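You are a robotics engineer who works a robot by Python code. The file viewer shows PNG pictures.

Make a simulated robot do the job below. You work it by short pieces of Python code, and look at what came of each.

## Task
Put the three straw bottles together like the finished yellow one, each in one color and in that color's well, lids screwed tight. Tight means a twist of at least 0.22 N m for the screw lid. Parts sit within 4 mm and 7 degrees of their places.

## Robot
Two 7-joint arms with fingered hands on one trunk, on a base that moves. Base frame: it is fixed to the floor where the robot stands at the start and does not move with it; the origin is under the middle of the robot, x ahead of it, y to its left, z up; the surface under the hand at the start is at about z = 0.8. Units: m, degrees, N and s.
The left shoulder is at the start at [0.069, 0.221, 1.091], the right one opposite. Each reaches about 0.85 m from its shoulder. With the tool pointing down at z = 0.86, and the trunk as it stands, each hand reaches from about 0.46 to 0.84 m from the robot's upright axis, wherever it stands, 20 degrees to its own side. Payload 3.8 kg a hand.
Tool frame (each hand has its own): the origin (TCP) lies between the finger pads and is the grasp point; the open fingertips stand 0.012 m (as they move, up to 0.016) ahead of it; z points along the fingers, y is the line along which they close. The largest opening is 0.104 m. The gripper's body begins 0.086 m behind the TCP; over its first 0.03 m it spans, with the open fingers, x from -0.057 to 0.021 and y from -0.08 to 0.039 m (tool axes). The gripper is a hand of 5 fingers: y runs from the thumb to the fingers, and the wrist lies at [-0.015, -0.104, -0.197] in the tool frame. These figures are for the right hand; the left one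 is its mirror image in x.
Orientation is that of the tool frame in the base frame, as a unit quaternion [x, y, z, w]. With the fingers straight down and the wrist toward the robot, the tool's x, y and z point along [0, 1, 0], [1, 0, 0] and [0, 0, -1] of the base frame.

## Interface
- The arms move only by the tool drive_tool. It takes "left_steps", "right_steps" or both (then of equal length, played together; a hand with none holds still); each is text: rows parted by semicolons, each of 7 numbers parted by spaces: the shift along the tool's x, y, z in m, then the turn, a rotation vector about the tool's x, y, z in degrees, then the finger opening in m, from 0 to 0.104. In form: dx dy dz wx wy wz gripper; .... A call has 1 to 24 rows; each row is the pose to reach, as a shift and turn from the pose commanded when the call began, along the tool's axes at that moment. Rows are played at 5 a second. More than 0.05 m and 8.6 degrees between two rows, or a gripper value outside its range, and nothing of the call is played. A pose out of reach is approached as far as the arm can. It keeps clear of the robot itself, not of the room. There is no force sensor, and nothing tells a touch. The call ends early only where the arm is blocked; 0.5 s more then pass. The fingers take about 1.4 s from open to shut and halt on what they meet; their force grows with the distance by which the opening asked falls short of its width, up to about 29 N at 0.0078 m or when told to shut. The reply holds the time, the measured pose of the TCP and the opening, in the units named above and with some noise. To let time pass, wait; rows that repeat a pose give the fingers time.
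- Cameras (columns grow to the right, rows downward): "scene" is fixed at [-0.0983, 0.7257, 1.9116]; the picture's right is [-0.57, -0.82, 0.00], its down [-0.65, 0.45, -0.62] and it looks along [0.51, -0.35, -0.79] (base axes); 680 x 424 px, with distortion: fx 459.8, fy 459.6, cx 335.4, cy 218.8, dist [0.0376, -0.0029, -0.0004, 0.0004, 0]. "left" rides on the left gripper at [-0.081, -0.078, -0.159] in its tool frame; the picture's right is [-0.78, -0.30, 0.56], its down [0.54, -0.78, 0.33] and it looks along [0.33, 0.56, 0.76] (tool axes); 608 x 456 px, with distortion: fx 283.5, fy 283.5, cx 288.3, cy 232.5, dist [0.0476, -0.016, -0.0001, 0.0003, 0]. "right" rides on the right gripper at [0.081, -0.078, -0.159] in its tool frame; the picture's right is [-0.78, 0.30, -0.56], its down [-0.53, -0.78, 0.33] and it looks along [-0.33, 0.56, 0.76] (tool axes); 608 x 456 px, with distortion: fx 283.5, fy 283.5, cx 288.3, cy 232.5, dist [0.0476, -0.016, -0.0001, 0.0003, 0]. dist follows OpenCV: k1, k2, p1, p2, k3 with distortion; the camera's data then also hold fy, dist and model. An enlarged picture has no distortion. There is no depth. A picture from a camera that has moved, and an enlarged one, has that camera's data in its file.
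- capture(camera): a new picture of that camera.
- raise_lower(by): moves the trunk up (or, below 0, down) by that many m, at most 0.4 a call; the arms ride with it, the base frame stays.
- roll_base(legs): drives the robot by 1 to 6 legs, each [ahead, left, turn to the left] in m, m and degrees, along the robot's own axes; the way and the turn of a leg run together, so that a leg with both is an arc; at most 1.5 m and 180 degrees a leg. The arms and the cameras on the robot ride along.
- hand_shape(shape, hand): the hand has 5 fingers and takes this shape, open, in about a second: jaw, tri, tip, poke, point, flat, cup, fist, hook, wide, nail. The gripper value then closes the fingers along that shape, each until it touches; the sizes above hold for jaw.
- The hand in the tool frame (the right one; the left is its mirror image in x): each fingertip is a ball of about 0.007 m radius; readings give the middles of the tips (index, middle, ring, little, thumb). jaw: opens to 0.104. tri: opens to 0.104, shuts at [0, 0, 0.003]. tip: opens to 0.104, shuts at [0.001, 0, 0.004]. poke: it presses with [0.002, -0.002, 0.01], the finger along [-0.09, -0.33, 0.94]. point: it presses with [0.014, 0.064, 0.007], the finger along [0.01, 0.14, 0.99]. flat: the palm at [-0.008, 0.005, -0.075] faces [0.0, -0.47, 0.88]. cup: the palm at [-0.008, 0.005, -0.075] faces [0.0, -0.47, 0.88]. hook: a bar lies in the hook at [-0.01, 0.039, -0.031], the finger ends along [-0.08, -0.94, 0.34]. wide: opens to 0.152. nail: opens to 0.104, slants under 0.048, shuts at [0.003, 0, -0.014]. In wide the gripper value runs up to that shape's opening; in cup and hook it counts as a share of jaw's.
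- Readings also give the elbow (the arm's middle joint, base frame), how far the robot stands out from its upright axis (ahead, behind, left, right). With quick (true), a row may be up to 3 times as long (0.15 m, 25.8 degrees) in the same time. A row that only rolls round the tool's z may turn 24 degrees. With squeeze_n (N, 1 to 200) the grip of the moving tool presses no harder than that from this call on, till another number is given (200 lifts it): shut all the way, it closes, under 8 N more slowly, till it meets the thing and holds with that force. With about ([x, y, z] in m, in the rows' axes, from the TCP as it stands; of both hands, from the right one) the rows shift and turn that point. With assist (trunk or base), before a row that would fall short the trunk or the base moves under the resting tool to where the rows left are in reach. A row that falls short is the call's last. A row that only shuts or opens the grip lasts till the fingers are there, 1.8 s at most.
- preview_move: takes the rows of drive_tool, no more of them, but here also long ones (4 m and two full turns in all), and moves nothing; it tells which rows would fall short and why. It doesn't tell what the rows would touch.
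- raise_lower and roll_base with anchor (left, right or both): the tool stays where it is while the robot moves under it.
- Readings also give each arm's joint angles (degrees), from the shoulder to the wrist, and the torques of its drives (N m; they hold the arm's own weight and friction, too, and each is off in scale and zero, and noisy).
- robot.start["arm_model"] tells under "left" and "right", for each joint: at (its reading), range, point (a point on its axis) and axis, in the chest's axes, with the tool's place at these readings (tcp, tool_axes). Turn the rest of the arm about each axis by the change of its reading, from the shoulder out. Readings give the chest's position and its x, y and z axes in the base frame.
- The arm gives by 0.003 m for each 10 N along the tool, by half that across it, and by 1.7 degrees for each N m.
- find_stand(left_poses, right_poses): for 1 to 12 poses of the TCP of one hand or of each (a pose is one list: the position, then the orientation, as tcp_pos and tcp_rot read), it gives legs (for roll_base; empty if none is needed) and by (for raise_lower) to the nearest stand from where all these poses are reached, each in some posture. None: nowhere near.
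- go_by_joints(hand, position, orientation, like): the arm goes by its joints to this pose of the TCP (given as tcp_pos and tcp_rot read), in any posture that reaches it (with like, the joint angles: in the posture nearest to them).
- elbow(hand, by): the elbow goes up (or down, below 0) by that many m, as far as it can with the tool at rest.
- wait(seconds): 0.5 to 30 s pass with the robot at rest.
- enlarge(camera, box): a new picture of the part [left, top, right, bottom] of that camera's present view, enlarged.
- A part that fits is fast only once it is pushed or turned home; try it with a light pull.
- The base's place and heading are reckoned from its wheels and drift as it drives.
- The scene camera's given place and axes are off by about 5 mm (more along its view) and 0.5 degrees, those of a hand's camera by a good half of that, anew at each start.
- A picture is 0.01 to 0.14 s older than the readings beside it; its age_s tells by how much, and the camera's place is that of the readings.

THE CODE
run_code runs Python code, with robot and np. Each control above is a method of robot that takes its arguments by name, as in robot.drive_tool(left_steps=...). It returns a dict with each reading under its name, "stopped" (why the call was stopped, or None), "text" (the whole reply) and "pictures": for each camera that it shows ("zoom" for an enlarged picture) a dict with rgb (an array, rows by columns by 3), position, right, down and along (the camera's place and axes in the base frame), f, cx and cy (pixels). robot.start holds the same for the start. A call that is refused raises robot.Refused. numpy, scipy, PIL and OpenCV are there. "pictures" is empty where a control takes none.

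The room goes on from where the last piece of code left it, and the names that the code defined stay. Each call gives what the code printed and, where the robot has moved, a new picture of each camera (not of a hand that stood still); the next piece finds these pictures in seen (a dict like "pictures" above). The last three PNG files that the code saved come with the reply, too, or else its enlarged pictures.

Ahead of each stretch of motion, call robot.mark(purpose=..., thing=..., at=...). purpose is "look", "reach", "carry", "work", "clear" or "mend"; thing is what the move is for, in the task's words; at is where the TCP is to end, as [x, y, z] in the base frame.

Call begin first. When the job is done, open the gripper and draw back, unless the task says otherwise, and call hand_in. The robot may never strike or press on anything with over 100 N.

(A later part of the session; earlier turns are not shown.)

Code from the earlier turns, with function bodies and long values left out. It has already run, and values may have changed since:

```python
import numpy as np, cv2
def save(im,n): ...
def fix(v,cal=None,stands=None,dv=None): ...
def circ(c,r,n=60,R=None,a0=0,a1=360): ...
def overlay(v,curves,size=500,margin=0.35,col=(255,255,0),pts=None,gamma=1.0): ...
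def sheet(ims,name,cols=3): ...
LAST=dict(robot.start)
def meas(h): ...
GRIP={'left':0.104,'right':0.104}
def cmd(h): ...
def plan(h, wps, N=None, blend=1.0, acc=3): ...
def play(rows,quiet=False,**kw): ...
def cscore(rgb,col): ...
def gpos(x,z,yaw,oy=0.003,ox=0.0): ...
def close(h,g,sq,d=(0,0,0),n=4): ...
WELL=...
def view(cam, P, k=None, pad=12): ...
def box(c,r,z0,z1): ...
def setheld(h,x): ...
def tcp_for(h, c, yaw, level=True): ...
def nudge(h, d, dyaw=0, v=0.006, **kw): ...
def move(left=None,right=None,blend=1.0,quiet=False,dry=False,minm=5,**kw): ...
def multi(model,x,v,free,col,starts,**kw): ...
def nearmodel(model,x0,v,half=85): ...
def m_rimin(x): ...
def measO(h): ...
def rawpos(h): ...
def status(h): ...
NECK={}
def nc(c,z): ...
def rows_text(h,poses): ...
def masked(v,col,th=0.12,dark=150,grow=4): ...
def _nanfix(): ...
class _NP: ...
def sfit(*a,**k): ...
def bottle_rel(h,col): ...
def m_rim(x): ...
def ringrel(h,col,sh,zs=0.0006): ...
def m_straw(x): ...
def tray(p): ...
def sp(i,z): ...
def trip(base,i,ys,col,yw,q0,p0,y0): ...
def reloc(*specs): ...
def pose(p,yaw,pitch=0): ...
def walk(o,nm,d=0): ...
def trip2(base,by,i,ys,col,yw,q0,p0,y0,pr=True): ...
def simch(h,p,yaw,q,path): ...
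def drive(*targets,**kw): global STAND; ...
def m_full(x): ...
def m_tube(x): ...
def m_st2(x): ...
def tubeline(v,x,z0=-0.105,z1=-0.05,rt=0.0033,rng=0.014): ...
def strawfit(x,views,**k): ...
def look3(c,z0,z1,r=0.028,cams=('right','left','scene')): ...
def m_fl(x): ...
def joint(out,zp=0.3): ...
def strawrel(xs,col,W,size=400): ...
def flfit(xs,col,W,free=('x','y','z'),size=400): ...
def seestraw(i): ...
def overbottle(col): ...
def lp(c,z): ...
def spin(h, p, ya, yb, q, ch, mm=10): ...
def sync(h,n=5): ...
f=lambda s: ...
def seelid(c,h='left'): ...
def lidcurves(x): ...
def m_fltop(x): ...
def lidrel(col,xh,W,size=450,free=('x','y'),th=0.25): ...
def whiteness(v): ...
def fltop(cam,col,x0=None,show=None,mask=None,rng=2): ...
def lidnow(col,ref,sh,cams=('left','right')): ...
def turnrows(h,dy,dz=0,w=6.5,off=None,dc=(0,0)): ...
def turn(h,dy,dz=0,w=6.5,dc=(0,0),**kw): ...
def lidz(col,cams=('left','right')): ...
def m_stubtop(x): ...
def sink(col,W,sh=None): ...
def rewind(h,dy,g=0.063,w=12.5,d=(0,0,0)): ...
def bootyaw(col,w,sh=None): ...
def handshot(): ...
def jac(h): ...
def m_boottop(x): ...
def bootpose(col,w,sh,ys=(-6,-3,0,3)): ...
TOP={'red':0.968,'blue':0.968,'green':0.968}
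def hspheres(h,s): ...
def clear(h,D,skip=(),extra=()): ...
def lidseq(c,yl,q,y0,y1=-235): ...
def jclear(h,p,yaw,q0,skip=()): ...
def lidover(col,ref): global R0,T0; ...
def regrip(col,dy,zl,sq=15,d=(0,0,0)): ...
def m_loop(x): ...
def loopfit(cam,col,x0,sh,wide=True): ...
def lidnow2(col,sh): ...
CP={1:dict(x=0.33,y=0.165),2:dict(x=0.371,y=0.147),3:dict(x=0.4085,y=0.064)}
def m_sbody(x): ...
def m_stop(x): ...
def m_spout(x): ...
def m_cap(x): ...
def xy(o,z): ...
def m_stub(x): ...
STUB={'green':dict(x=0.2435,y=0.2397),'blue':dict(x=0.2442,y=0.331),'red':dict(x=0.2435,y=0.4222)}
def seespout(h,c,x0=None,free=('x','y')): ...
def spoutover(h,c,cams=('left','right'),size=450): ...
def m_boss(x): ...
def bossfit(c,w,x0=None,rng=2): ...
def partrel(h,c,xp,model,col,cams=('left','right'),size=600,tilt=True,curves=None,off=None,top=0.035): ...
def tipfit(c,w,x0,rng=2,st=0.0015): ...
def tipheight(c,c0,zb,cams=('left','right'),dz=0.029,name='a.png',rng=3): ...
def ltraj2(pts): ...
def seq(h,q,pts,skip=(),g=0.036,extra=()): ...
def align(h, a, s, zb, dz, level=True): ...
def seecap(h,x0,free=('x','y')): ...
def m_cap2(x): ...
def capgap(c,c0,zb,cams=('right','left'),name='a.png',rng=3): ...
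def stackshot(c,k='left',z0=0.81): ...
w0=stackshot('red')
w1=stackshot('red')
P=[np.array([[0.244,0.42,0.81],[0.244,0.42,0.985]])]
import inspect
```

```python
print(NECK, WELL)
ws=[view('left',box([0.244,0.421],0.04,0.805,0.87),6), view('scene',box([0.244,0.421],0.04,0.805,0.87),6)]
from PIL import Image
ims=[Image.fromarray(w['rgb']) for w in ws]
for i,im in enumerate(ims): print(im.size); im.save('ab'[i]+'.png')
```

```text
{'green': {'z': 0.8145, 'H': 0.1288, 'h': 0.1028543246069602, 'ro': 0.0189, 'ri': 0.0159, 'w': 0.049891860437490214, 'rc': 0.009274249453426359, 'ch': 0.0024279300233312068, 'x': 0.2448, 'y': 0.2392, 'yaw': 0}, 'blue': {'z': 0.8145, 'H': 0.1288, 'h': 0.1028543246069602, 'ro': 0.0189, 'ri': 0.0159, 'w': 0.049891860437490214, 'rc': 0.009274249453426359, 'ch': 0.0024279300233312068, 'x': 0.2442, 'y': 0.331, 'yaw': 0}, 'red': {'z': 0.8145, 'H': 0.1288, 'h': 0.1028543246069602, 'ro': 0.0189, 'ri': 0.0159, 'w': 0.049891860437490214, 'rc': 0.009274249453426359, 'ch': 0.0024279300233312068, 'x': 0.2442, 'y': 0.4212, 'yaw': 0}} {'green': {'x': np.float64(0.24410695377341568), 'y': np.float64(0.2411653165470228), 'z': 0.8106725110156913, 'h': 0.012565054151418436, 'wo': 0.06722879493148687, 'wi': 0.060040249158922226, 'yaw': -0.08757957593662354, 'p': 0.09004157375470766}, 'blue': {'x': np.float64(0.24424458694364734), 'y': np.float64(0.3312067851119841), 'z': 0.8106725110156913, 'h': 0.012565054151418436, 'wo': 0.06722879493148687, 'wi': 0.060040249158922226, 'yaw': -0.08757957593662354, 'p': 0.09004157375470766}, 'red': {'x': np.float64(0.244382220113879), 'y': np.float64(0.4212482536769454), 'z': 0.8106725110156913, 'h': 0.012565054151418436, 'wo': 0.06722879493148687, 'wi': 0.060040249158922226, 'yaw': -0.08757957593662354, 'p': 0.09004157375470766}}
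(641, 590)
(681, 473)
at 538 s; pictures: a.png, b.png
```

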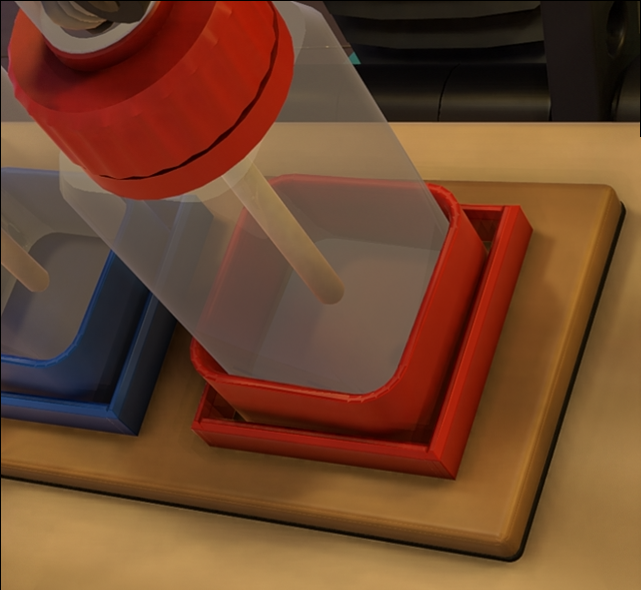

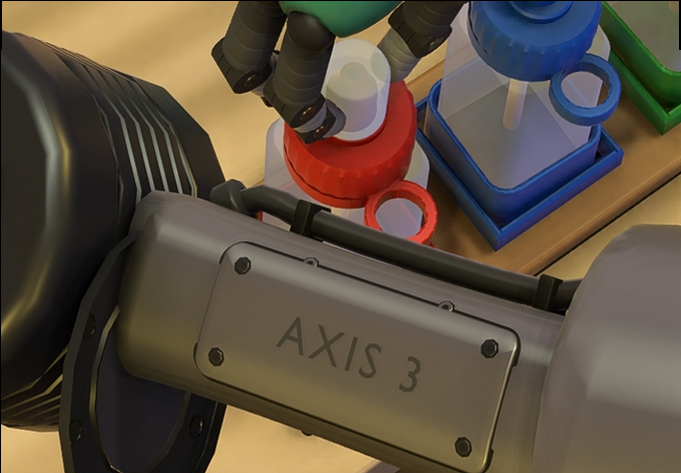

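```python
print(w0['rgb'].shape,w1['rgb'].shape)
save(np.hstack([w0['rgb'],w1['rgb']]),'a.png')
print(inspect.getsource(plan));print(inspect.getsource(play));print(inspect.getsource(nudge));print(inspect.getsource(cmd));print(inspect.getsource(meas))
print(cmd('right')[0])
```

```text
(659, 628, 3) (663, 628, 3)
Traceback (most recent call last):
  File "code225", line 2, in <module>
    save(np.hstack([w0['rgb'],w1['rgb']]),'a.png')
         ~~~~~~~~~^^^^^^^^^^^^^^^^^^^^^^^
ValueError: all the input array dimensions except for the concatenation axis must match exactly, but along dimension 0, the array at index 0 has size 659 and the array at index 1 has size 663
at 538 s; pictures: none, as the robot has not moved
```

```python
save(np.hstack([w0['rgb'][:659],w1['rgb'][:659]]),'a.png')
print(cmd('right')[0])
```

```text
[0.2454 0.4196 0.9819]
at 538 s; pictures: a.png
```

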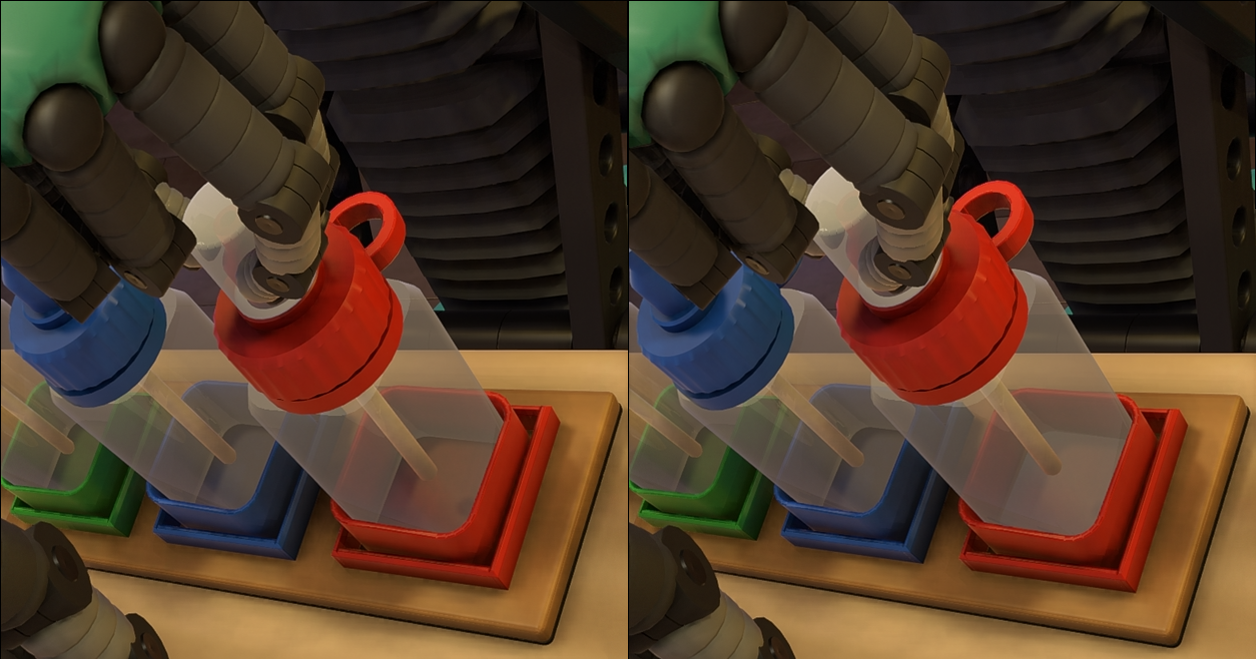

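```python
robot.mark(purpose='work',thing='red bottle: press home in its boot',at=[0.2445,0.42,0.977])
move(right=[dict(d=[0,0,-0.0115],v=0.003)],squeeze_n=22)
w2=stackshot('red')
h=min(w0['rgb'].shape[0],w2['rgb'].shape[0]);save(np.hstack([w0['rgb'][:h],w2['rgb'][:h]]),'a.png')
for w in (w0,w1,w2):
    b=bossfit('red',w);print(b)
```

```text
right p [0.2461 0.4178 0.9764] yaw 82.3 tilt [-2.4 -0.3] err [ 0.6 -1.8  6. ] raw [-0.2 -0.6  6.7] g 0.0163 
   q [69, 12, -98, 96, 64, -40, 5] tq [12.1, -1.17, 2.35, -0.09, -0.03, -0.24, 0.07]
x 0.2422±0.0, y 0.4196±0.0 | inl 47/110
{'z': 0.9533, 'rb': 0.0125, 'rf': 0.0228, 'dz': 0.005, 'x': 0.24216887102380502, 'y': 0.41958965921619595}
x 0.2418±0.1, y 0.4217±0.1 | inl 36/110
{'z': 0.9533, 'rb': 0.0125, 'rf': 0.0228, 'dz': 0.005, 'x': 0.2417779127578731, 'y': 0.42168266885653566}
x 0.2425±0.0, y 0.4202±0.0 | inl 42/110
{'z': 0.9533, 'rb': 0.0125, 'rf': 0.0228, 'dz': 0.005, 'x': 0.2425450295292072, 'y': 0.42016283569609636}
at 540 s; pictures: scene, right, a.png
```

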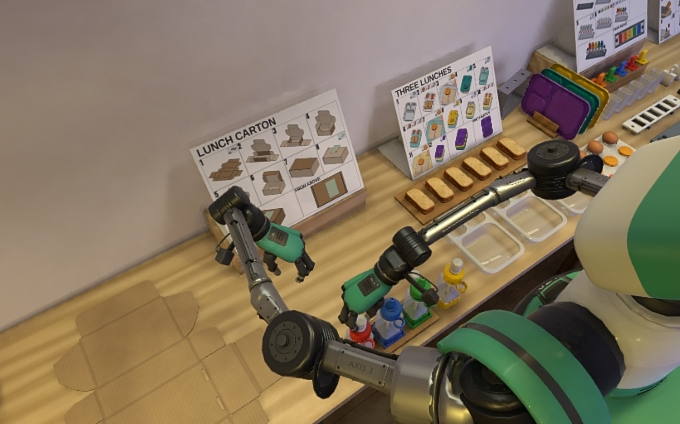

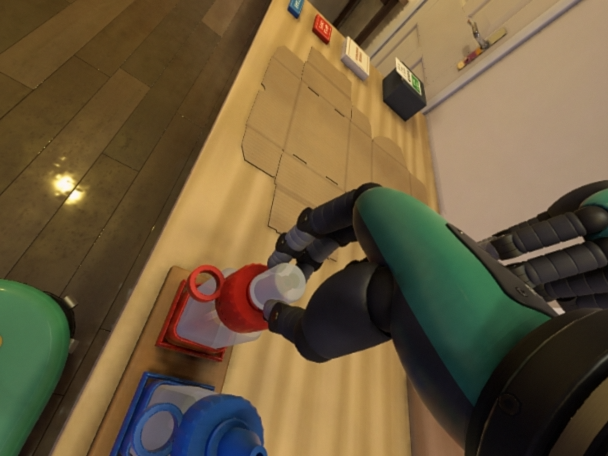

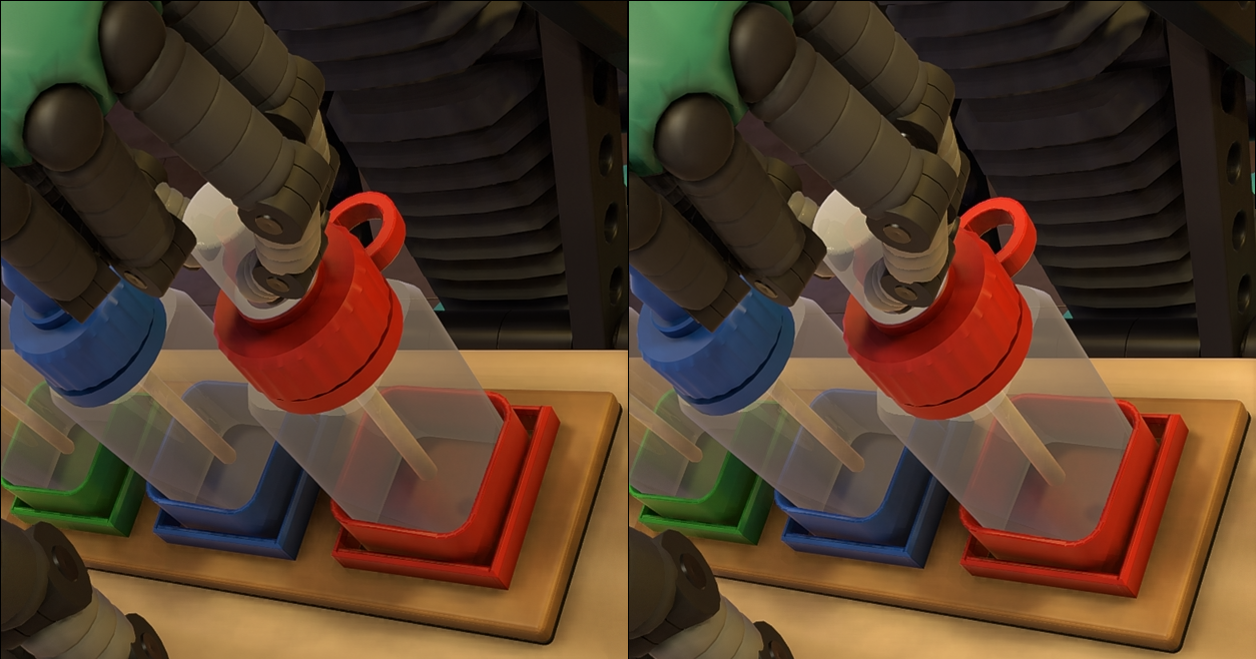

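```python
TOP['red']=0.987
wp=[dict(d=[0.002,0,0.05],v=0.02),dict(p=[0.30,0.30,1.035],yaw=100,tilt=(0,0)),dict(p=[0.3249,0.1655,0.98],yaw=112),dict(p=[0.3249,0.1655,0.872],v=0.03)]
g0=GRIP['right'];GRIP['right']=0.042
D=move(right=wp,dry=True)['right'];GRIP['right']=g0
clear('right',D[3:]);print(len(D))
```

```text
right {'q': [59.0, 32.4, -90.2, 72.7, 109.5, -58.5, -87.8], 'margin': 35, 'j': 2, 'err': 0.0, 'elbow': [0.14, -0.11, 1.21], 'ezmin': 1.21, 'j4': 73, 'step': 15, 'n': 15}
ok True
   clearance [('red top', (0.021, 0, 10)), ('green body', (0.025, 11, 12)), ('green top', (0.033, 5, 10))]
15
at 540 s; pictures: scene
```

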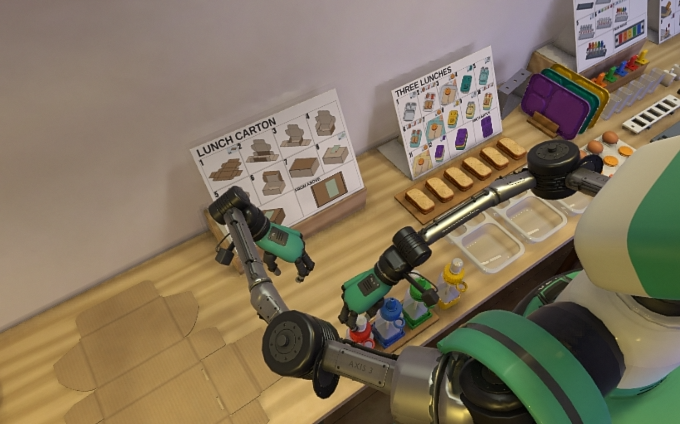

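```python
robot.mark(purpose='clear',thing='red bottle cap',at=[0.2454,0.4196,0.978])
D=plan('right',[dict(d=[0,0,0.0075],v=0.004)],N=3);D=np.vstack([D,D[-1:],D[-1:],D[-1:]]);D[:,6]=[0,0.008,0.02,0.032,0.042,0.042][:len(D)] if len(D)==6 else np.minimum(np.linspace(0,0.05,len(D)),0.042)
print(D.round(4));play({'right':D})
robot.mark(purpose='reach',thing='clear cap for the blue bottle',at=[0.3249,0.1655,0.872])
move(right=wp)
x1=seecap('right',CP[1])
```

```text
[[ 0.2454  0.4196  0.9714 82.0008 -2.2562 -0.0065  0.    ]
 [ 0.2454  0.4196  0.9742 82.0008 -2.2562 -0.0065  0.0083]
 [ 0.2454  0.4196  0.977  82.0008 -2.2562 -0.0065  0.0167]
 [ 0.2454  0.4196  0.9779 82.0008 -2.2562 -0.0065  0.025 ]
 [ 0.2454  0.4196  0.9779 82.0008 -2.2562 -0.0065  0.0333]
 [ 0.2454  0.4196  0.9779 82.0008 -2.2562 -0.0065  0.0417]
 [ 0.2454  0.4196  0.9779 82.0008 -2.2562 -0.0065  0.042 ]]
right p [0.2466 0.4198 0.9788] yaw 82.2 tilt [-2.1 -0.1] err [1.2 0.2 0.9] raw [ 1.  -0.5  0.2] g 0.04 
   q [70, 12, -98, 96, 65, -41, 6] tq [15.77, -1.06, 5.64, 1.39, 0.01, 0.69, 0.16]
right p [0.3251 0.1661 0.8726] yaw 111.8 tilt [0.1 0.3] err [0.2 0.6 0.6] raw [0.7 1.3 0.7] g 0.04 
   q [58, 32, -89, 73, 108, -59, -87] tq [16.62, 1.15, 4.55, 0.62, 0.69, -0.03, 0.14]
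x 0.3261±0.0, y 0.1650±0.0 | inl 56/61
x 0.3261±0.0, y 0.1649±0.0 | inl 43/61
part-TCP [ 1.  -1.1]
at 545 s; pictures: scene, right, a.png
```

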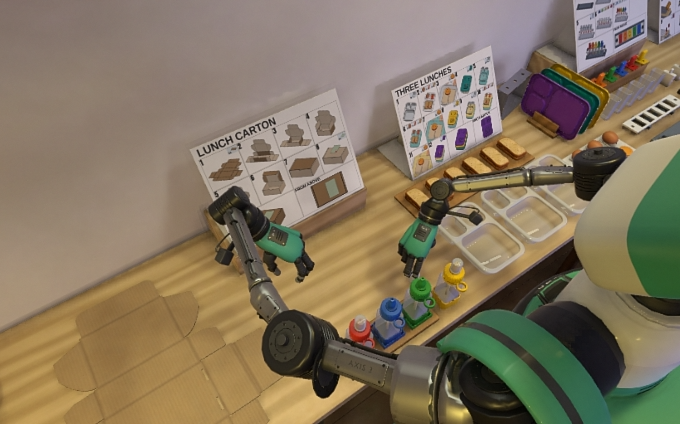

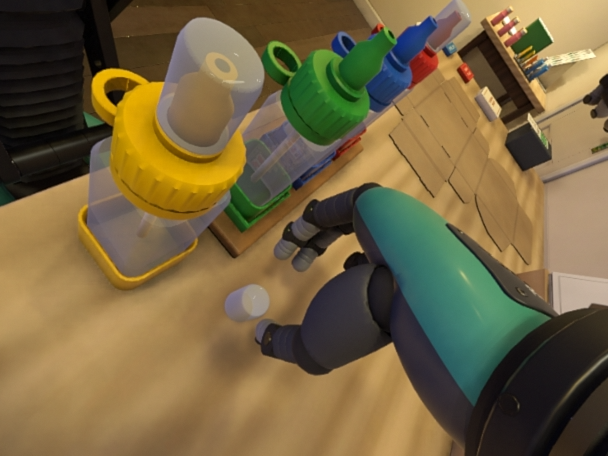

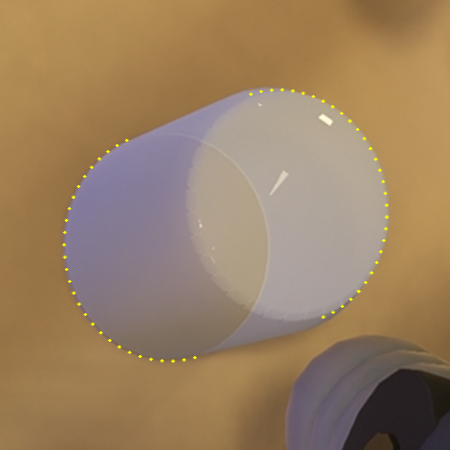

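```python
x=CP[1]=x1;e=meas('right')[0]-cmd('right')[0];e[2]=0
robot.mark(purpose='reach',thing='clear cap for the blue bottle',at=[x['x'],x['y'],0.8245])
wp=[dict(p=gpos(x,0.8245,112,oy=-0.0005)-0.7*e,v=0.016)];rows=plan('right',wp);clear('right',rows)
move(right=wp)
x=seecap('right',x);d=np.array([x['x'],x['y']])-meas('right')[0][:2];assert np.linalg.norm(d)<0.004
close('right',0.0,13,d=(d[0]*0.8,d[1]*0.8,0),n=3)
xc=seecap('right',dict(x,tx=0,ty=0),('x','y','tx','ty'));setheld('right',xc)
v=view('right',box([xc['x'],xc['y']],0.02,0.799,0.835),5);sh=[]
xc=sfit(m_cap2,dict(xc,ri=0.0101),[v],['x','y','tx','ty'],'clear',(0.0008,0.0004),show=sh,size=500);setheld('right',xc);sheet(sh,'b.png')
```

```text
clearance [('green body', (0.025, 0, 12)), ('yellow', (0.035, 4, 3)), ('green lid', (0.036, 0, 12))]
right p [0.325  0.1655 0.8263] yaw 111.8 tilt [0.1 0.2] err [-1.1  1.4  1.8] raw [-1.4  0.9  4.3] g 0.04 
   q [54, 28, -88, 63, 109, -58, -94] tq [16.96, 1.56, 3.9, 1.39, 0.66, -0.08, 0.18]
x 0.3256±0.0, y 0.1662±0.0 | inl 56/61
x 0.3256±0.0, y 0.1661±0.0 | inl 38/61
part-TCP [0.6 0.6]
right p [0.3254 0.1645 0.8267] yaw 111.7 tilt [0.2 0.2] err [-1.2 -0.1  2.2] raw [-0.5  0.2  1.5] g 0.0169 
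   q [54, 28, -88, 62, 109, -58, -94] tq [16.79, 1.69, 4.04, 1.31, 0.67, -0.17, 0.12]
   tips [[0.0093, 0.0155, 0.0045], [-0.0094, 0.0148, 0.0029], [-0.0008, -0.0162, 0.0029]]
x 0.3244±0.0, y 0.1645±0.1 | inl 30/61
x 0.3243±0.0, y 0.1639±0.1, tx -3.4±0.2, ty 0.5±0.1 | inl 38/61
part-TCP [-1.1 -0.5]
in hand [ 1.1  0.  27.4] axis [-1.6  2.8] yaw rel -111.7
x 0.3244±0.0, y 0.1643±0.0, tx -2.6±0.1, ty 0.2±0.1 | inl 64/110
in hand [ 0.9  0.3 27.4] axis [-1.   2.1] yaw rel -111.7
at 549 s; pictures: scene, right, a.png, b.png
```

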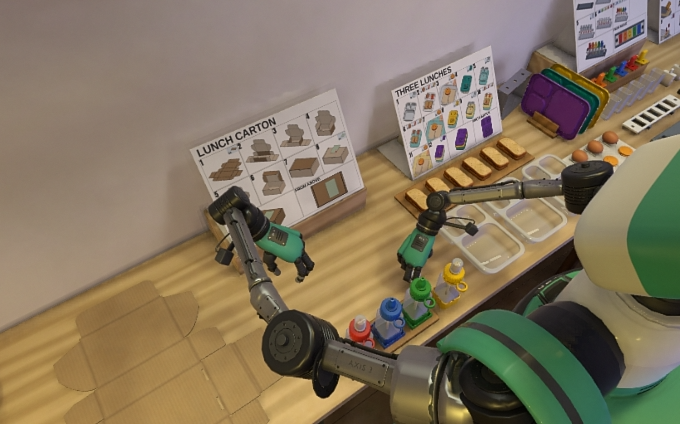

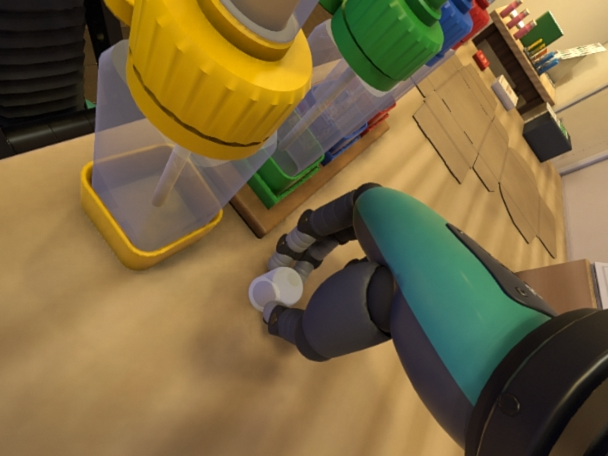

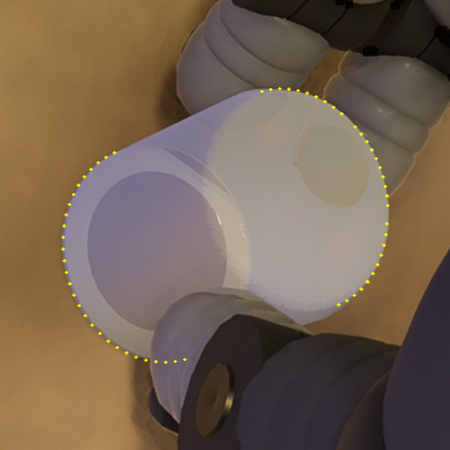

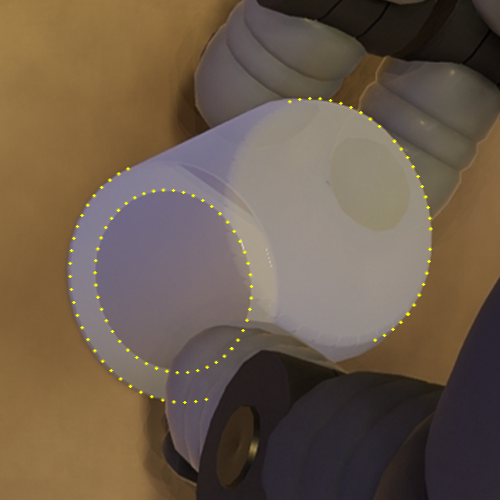

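```python
robot.mark(purpose='carry',thing='clear cap to the blue bottle',at=[0.245,0.331,0.98])
t=tcp_for('right',xy(STUB['blue'],0.989),100,level=True);print(t)
wp=[dict(d=[0.003,0.002,0.06],v=0.022),dict(p=[0.325,0.21,0.99],yaw=107),dict(t,p=[0.29,0.29,1.03]),dict(t,p=t['p']+[0.010,-0.008,0.009]),dict(t,v=0.015)]
rows=move(right=wp,blend=1.2,dry=True);clear('right',rows['right'],('blue top',))
print(rows['right'][:,:3].round(3))
```

```text
{'p': array([0.2458, 0.3298, 1.0164]), 'yaw': 100.0190678935497, 'tilt': (np.float64(-2.1443842512560676), np.float64(-1.018658122323098))}
right {'q': [70.7, 27.8, -91.8, 104.5, 88.6, -48.3, -31.1], 'margin': 39, 'j': 4, 'err': 0.0, 'elbow': [0.18, -0.09, 1.25], 'ezmin': 1.19, 'j4': 63, 'step': 9, 'n': 13}
ok True
   clearance [('green body', (0.03, 0, 6)), ('yellow', (0.036, 0, 3)), ('green top', (0.037, 7, 10))]
[[0.327 0.165 0.829]
 [0.327 0.165 0.841]
 [0.328 0.166 0.861]
 [0.329 0.17  0.885]
 [0.328 0.18  0.916]
 [0.326 0.195 0.952]
 [0.321 0.215 0.983]
 [0.311 0.242 1.006]
 [0.294 0.274 1.02 ]
 [0.274 0.303 1.025]
 [0.256 0.321 1.022]
 [0.248 0.328 1.018]
 [0.246 0.33  1.016]]
at 549 s; pictures: scene
```

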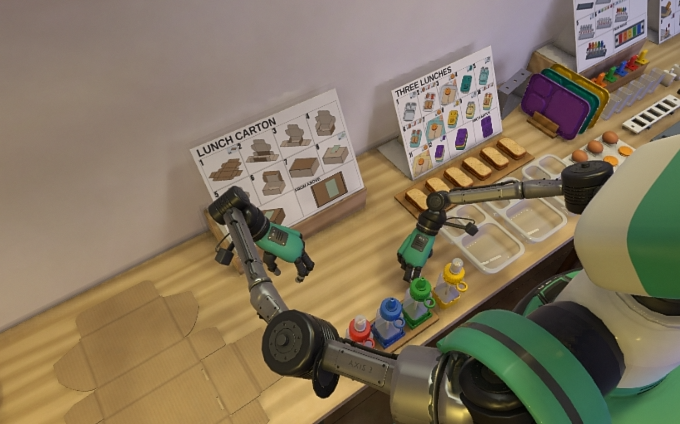

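```python
move(right=wp,blend=1.2)
s,zb,A=partrel('right','blue',xc,m_cap2,'clear',cams=('right','left'))
```

```text
right p [0.246  0.3309 1.0174] yaw 100.2 tilt [-2.1 -1. ] err [0.2 1.2 1.1] raw [0.8 0.8 0.5] g 0.0171 
   q [72, 28, -93, 105, 89, -47, -31] tq [15.5, -0.18, 6.09, 1.07, 0.32, 0.65, 0.18]
right
x 0.2458±0.0, y 0.3320±0.0, tx -1.2±0.1, ty -1.4±0.1 | inl 55/110
x 0.2443±0.0, y 0.3310±0.0 | inl 57/110
    [-0.46 -0.84] [0.38 0.54]
left
x 0.2434±0.0, y 0.3320±0.0, tx 1.9±0.2, ty -2.4±0.2 | inl 73/110
x 0.2410±0.0, y 0.3296±0.0 | inl 69/110
    [-1.37 -2.33] [-0.83 -1.41]
joint: shift mm [-0.74 -1.26] held higher by -0.76
bottom z 0.9893
at 552 s; pictures: scene, right, a.png
```

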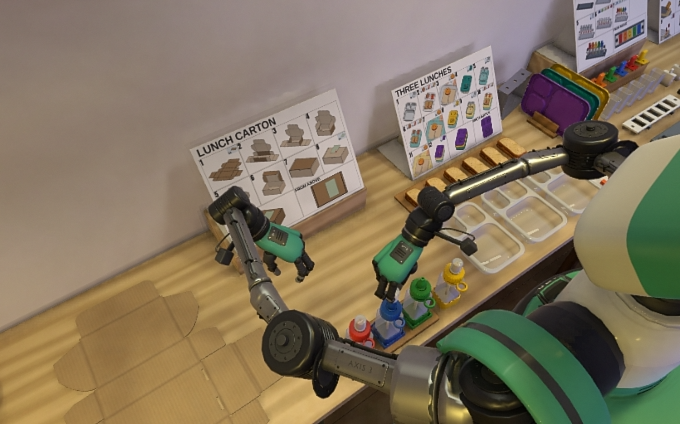

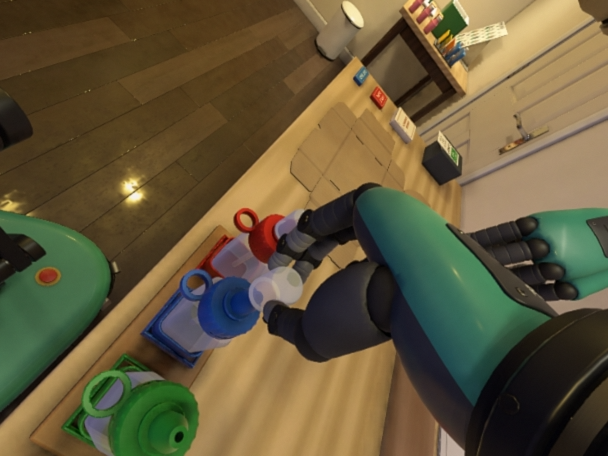

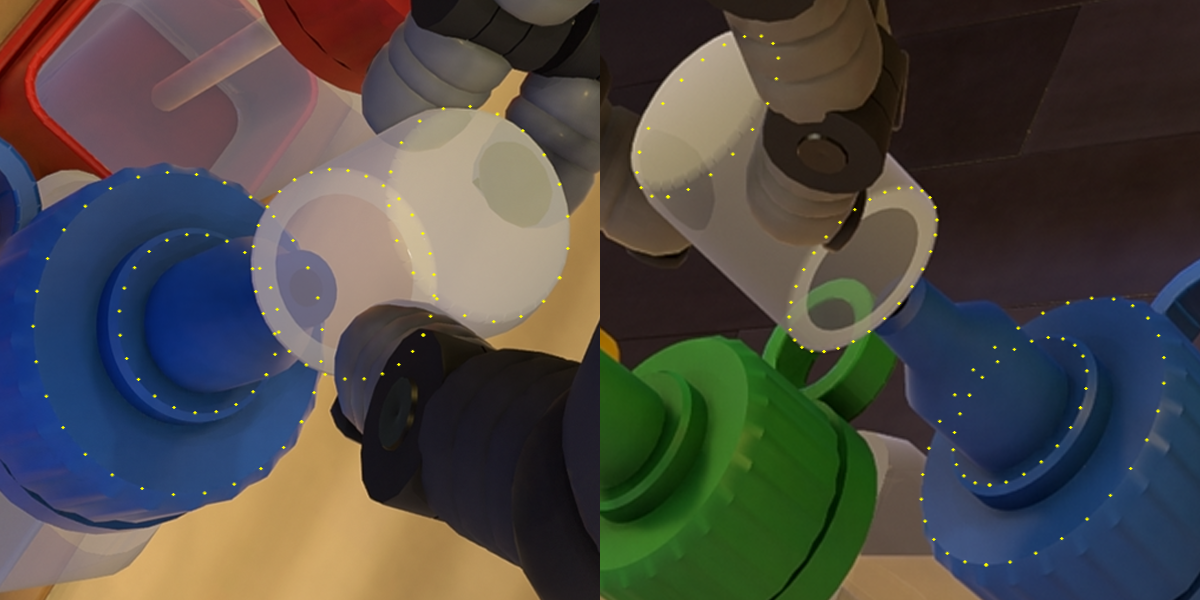

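```python
t=align('right',dict(A[0][0],tx=0.0,ty=-1.5),s,zb,-0.008);print(t)
robot.mark(purpose='work',thing='push the clear cap on the blue spout',at=[0.245,0.33,0.979])
move(right=[dict(t,v=0.005,w=1.2),dict(d=[0,0,-0.012],v=0.006),dict(d=[0,0,-0.022],v=0.0035)])
print(LAST['right_fingertips'])
g=capgap('blue',[0.2435,0.3305],0.9533)
```

```text
in hand [ 0.2  0.4 28.1] axis [0.4 2.3] yaw rel -111.7
{'p': array([0.2458, 0.3286, 1.0083]), 'yaw': np.float64(100.01001964719711), 'tilt': (np.float64(-2.3433132176665428), np.float64(0.4423451817571483))}
right p [0.2464 0.3299 0.9811] yaw 100.0 tilt [-2.5  0.4] err [0.6 1.3 6.7] raw [-0.4  1.2  6.1] g 0.0166 
   q [69, 26, -95, 100, 90, -45, -36] tq [12.05, 1.32, 2.04, -0.9, -0.35, -0.34, -0.04]
[[0.0088, 0.0164, 0.0038], [-0.0092, 0.0146, 0.0042], [-0.0246, -0.0033, -0.0652], [-0.0373, -0.0052, -0.0704], [0.0012, -0.0153, 0.0033]]
x 0.2449±0.0, y 0.3311±0.0 | inl 43/81
x 0.2458±0.0, y 0.3314±0.0 | inl 40/50
right [-0.88 -0.22] [0.35 0.54]
x 0.2413±0.0, y 0.3296±0.1 | inl 42/81
x 0.2421±0.0, y 0.3294±0.0 | inl 49/50
left [-0.82  0.17] [-0.7 -1.2]
joint: shift mm [-0.88 -0.08] held higher by 0.18
blue gap under cap 0.2 mm
at 556 s; pictures: scene, right, a.png
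```

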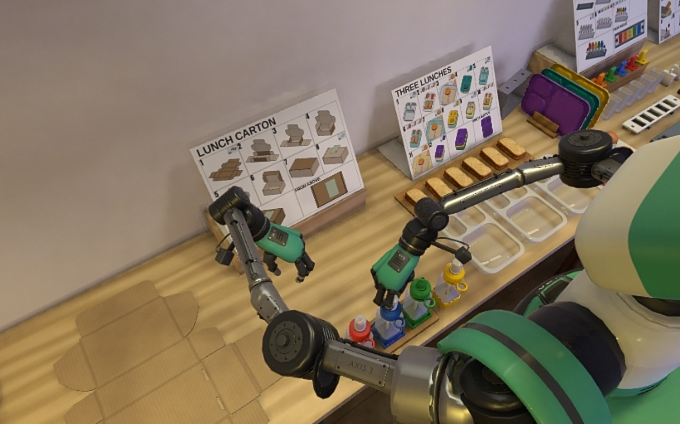

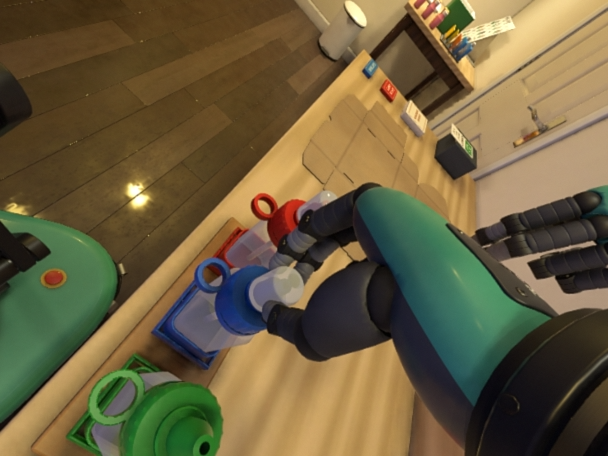

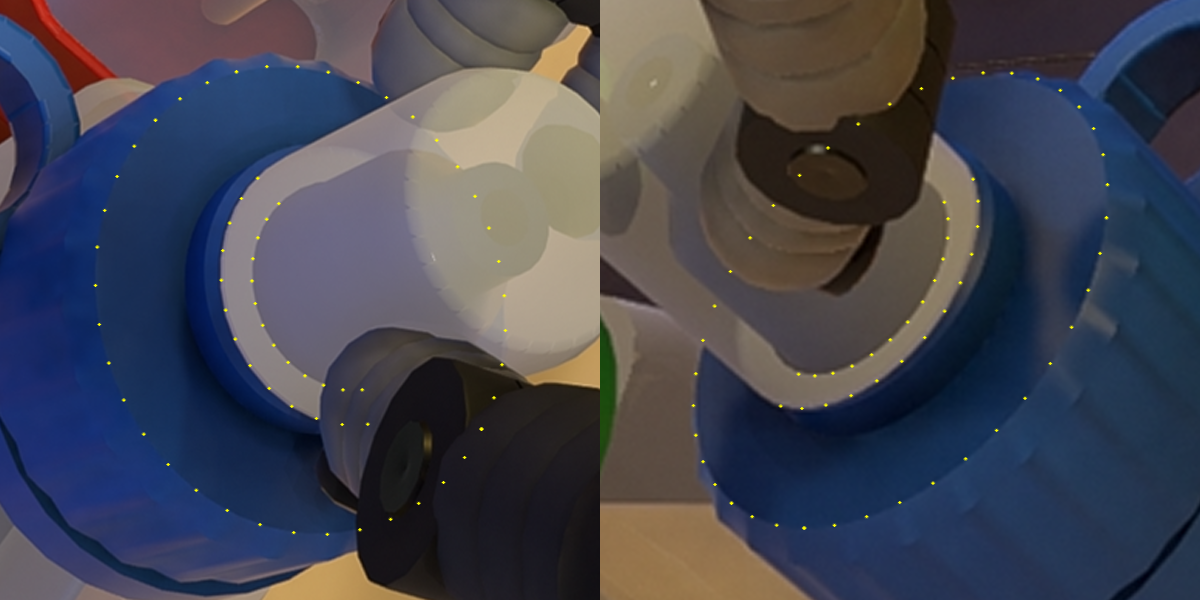

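```python
robot.mark(purpose='work',thing='light pull on the blue cap',at=[0.246,0.33,0.984])
w0=stackshot('blue')
move(right=[dict(d=[0,0,0.0095],v=0.004)])
w1=stackshot('blue')
g=capgap('blue',[0.2435,0.3305],0.956)
P=[np.array([[0.244,0.331,0.81],[0.244,0.331,0.985]])]
sheet([overlay(w,P,750,0.45) for w in(w0,w1)],'b.png')
```

```text
right p [0.2461 0.328  0.9848] yaw 100.2 tilt [-2.4  0.4] err [ 0.3 -0.6  0.9] raw [-0.4  0.1  0.3] g 0.0167 
   q [69, 27, -95, 101, 90, -45, -35] tq [16.64, -0.12, 5.8, 1.87, 0.4, 0.59, 0.23]
x 0.2452±0.0, y 0.3295±0.0 | inl 46/81
x 0.2462±0.0, y 0.3298±0.0 | inl 44/50
right [-0.97 -0.3 ] [0.35 0.54]
x 0.2417±0.0, y 0.3283±0.1 | inl 41/81
x 0.2424±0.0, y 0.3282±0.0 | inl 49/50
left [-0.7  0.1] [-0.71 -1.22]
joint: shift mm [-0.88 -0.18] held higher by 0.23
blue gap under cap 0.2 mm
at 557 s; pictures: scene, right, a.png, b.png
```

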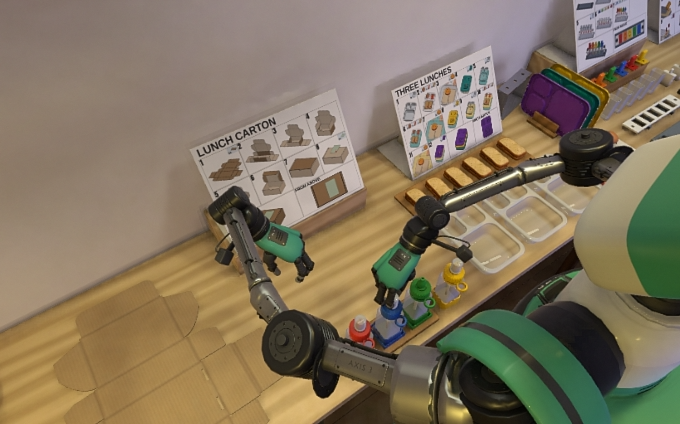

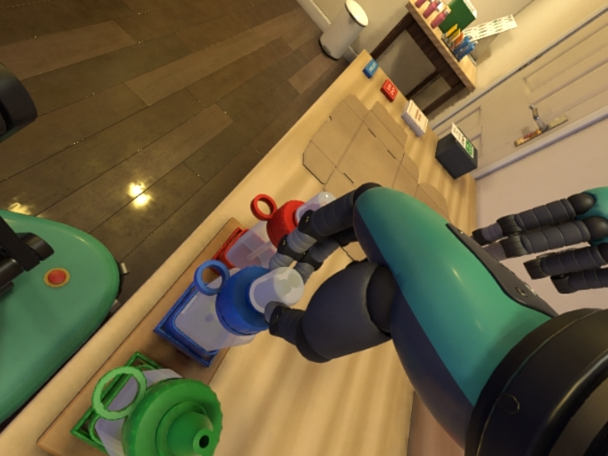

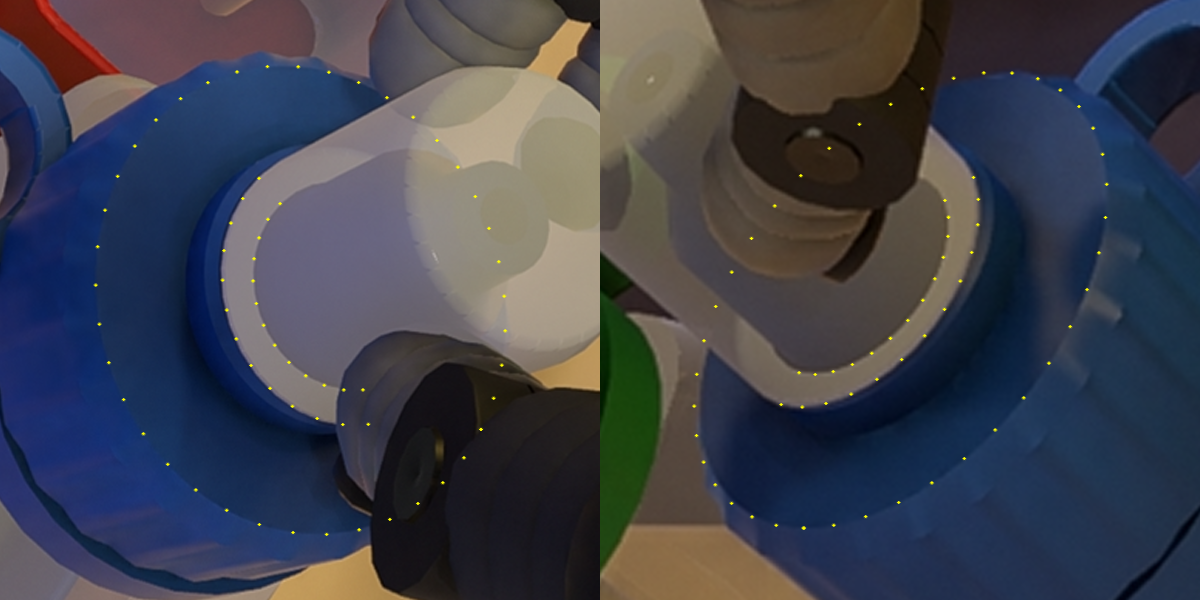

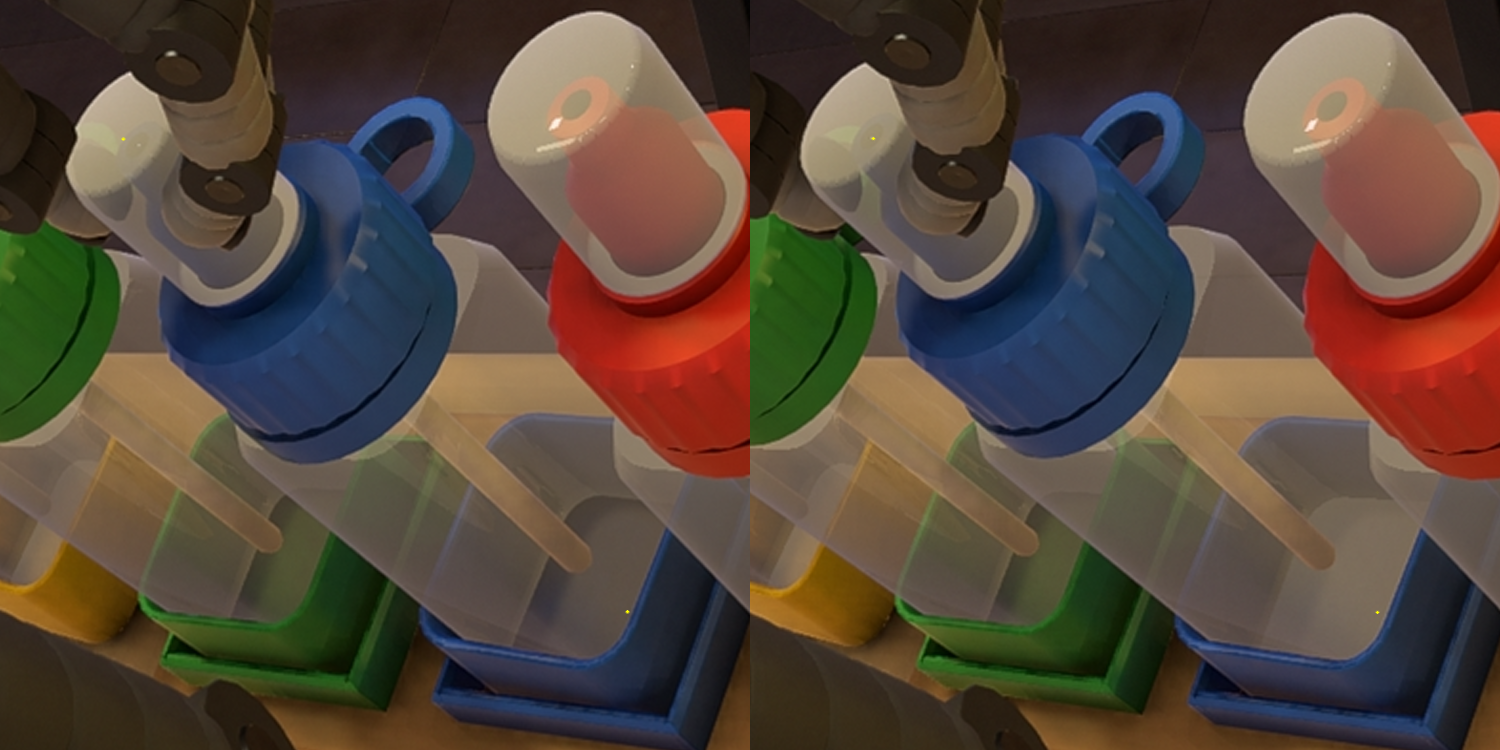

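```python
TOP['blue']=0.987
print(cmd('right')[0])
o=CP[3]
wp=[dict(d=[0.002,0,0.05],v=0.02),dict(p=[0.32,0.24,1.03],yaw=82,tilt=(0,0)),dict(p=xy(o,0.95),yaw=48),dict(p=xy(o,0.872),yaw=45,v=0.028)]
g0=GRIP['right'];GRIP['right']=0.042
D=move(right=wp,dry=True)['right'];GRIP['right']=g0
clear('right',D[3:]);print(len(D))
w=view('scene',box([o['x'],o['y']],0.09,0.8,0.84),5);save(w,'a.png')
```

```text
[0.2458 0.3286 0.9838]
right {'q': [60.1, 48.0, -94.6, 82.0, 81.3, -24.6, -13.7], 'margin': 39, 'j': 4, 'err': 0.0, 'elbow': [0.11, -0.17, 1.24], 'ezmin': 1.24, 'j4': 82, 'step': 4, 'n': 16}
ok True
   clearance [('blue top', (0.03, 0, 10)), ('green top', (0.044, 1, 8)), ('blue lid', (0.066, 0, 11))]
16
at 557 s; pictures: scene, a.png
```

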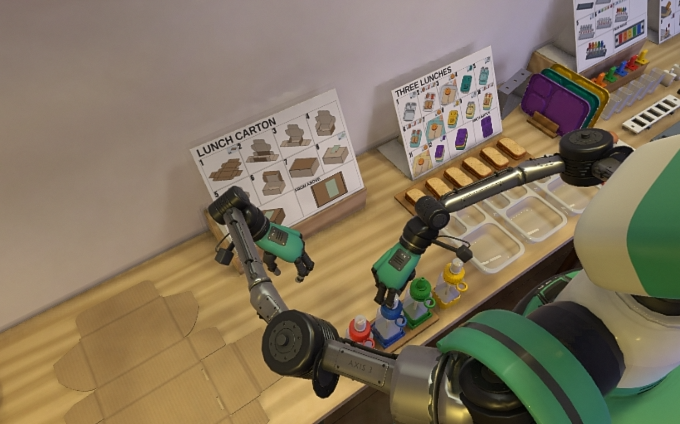

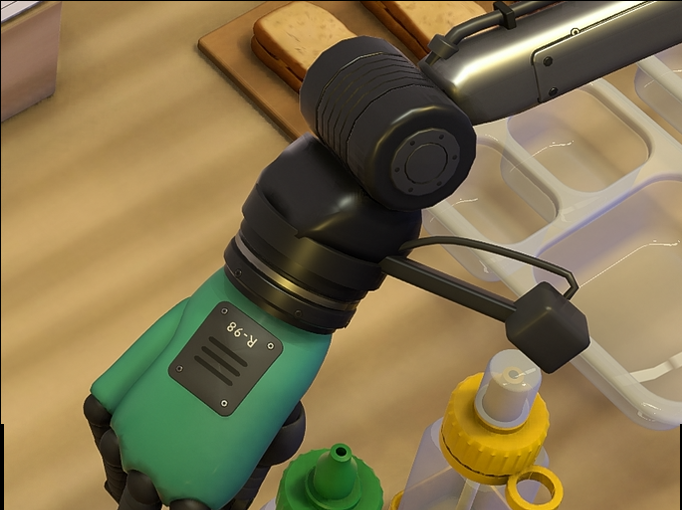

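```python
robot.mark(purpose='clear',thing='blue bottle cap',at=[0.2458,0.329,0.98])
D=plan('right',[dict(d=[0,0.0003,-0.004],v=0.003)],N=3);D=np.vstack([D]+[D[-1:]]*4);n=len(D);D[:,6]=[0]*(n-4)+[0.014,0.028,0.042,0.042]
play({'right':D})
robot.mark(purpose='reach',thing='clear cap for the green bottle',at=[o['x'],o['y'],0.872])
wp[0]['d']=[0.002,0,0.053]
move(right=wp)
x3=seecap('right',CP[3])
```

```text
right p [0.2463 0.3296 0.9814] yaw 100.1 tilt [-2.1  0.5] err [0.5 0.7 1.5] raw [ 0.  -1.   1.1] g 0.0402 
   q [69, 26, -95, 100, 90, -45, -35] tq [16.32, -0.27, 5.77, 1.31, 0.45, 0.5, 0.14]
right p [0.4091 0.0626 0.8726] yaw 45.2 tilt [ 0.2 -0.2] err [ 0.8 -1.1  0.6] raw [ 1.8 -2.   0.9] g 0.0403 
   q [60, 48, -95, 82, 82, -24, -15] tq [16.4, 3.35, 5.03, 1.0, 0.1, 0.66, 0.18]
x 0.4083±0.0, y 0.0644±0.0 | inl 57/61
x 0.4083±0.0, y 0.0644±0.0 | inl 38/61
part-TCP [-0.9  1.7]
at 563 s; pictures: scene, right, a.png
```

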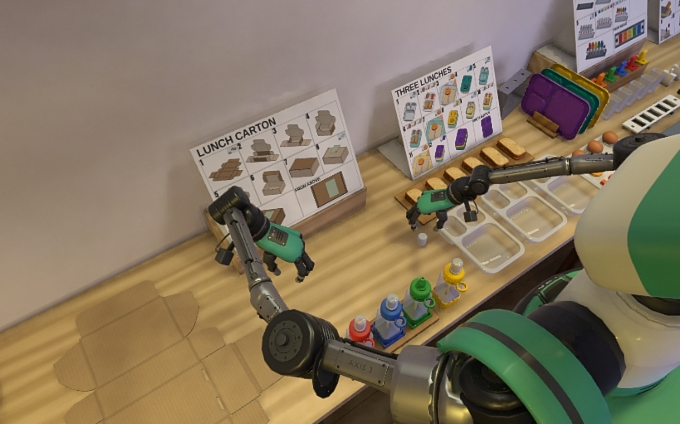

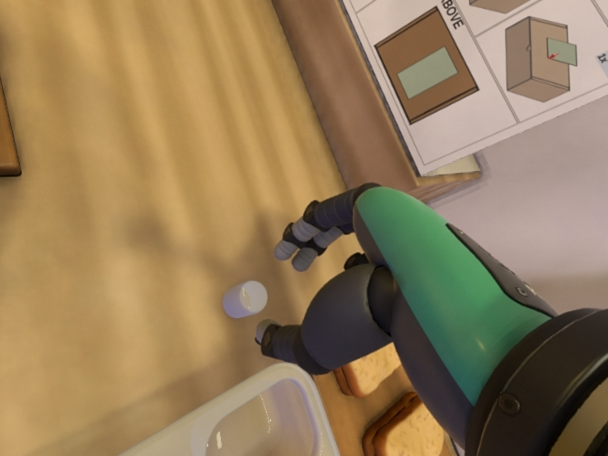

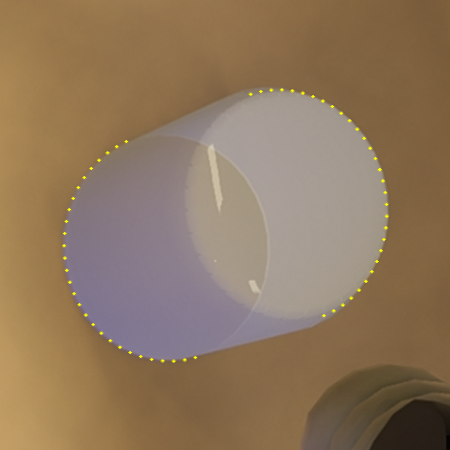

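```python
x=CP[3]=x3;e=meas('right')[0]-cmd('right')[0];e[2]=0
robot.mark(purpose='reach',thing='clear cap for the green bottle',at=[x['x'],x['y'],0.8245])
wp=[dict(p=gpos(x,0.8245,45,oy=-0.0005)-0.5*e,v=0.016)];rows=plan('right',wp);clear('right',rows)
P,r=hspheres('right',rows[-1]);m=(P[:,2]-r)<0.86;print('min y of low parts',(P[m,1]-r[m]).min())
move(right=wp)
x=seecap('right',x);d=np.array([x['x'],x['y']])-meas('right')[0][:2];assert np.linalg.norm(d)<0.004
close('right',0.0,13,d=(d[0]*0.8,d[1]*0.8,0),n=3)
xc=seecap('right',dict(x,tx=0,ty=0),('x','y','tx','ty'));setheld('right',xc)
v=view('right',box([xc['x'],xc['y']],0.02,0.799,0.835),5);sh=[]
xc=sfit(m_cap2,dict(xc,ri=0.0101),[v],['x','y','tx','ty'],'clear',(0.0008,0.0004),show=sh,size=500);setheld('right',xc);sheet(sh,'b.png')
```

```text
clearance [('yellow', (0.051, 4, 0)), ('yellow cap', (0.052, 4, 0)), ('green lid', (0.134, 4, 0))]
min y of low parts 0.025126409361573496
right p [0.4073 0.064  0.8254] yaw 44.9 tilt [ 0.1 -0.1] err [-0.2 -0.5  0.9] raw [ 0.1 -2.6  1.1] g 0.0403 
   q [56, 43, -96, 73, 87, -20, -21] tq [16.1, 3.16, 4.38, 0.31, 0.18, 0.64, 0.17]
x 0.4076±0.1, y 0.0645±0.0 | inl 53/61
x 0.4077±0.0, y 0.0645±0.0 | inl 31/61
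part-TCP [0.4 0.5]
right p [0.4085 0.0641 0.8257] yaw 44.9 tilt [ 0.1 -0.2] err [ 0.6 -0.9  1.2] raw [ 0.8 -1.7  2.1] g 0.0186 
   q [56, 43, -96, 73, 87, -20, -21] tq [16.05, 3.67, 4.5, 0.2, 0.16, 0.59, 0.17]
   tips [[0.0086, 0.0146, 0.004], [-0.0093, 0.016, 0.0039], [0.0003, -0.0174, 0.0028]]
x 0.4093±0.1, y 0.0624±0.1 | inl 32/61
x 0.4089±0.1, y 0.0622±0.0, tx -0.3±0.1, ty 2.3±0.2 | inl 43/61
part-TCP [ 0.4 -1.9]
in hand [-1.5 -1.  26.4] axis [-1.6  1.7] yaw rel -44.9
x 0.4090±0.0, y 0.0622±0.0, tx -0.4±0.1, ty 1.8±0.1 | inl 57/110
in hand [-1.7 -0.9 26.4] axis [-1.3  1.4] yaw rel -44.9
at 566 s; pictures: scene, right, a.png, b.png
```

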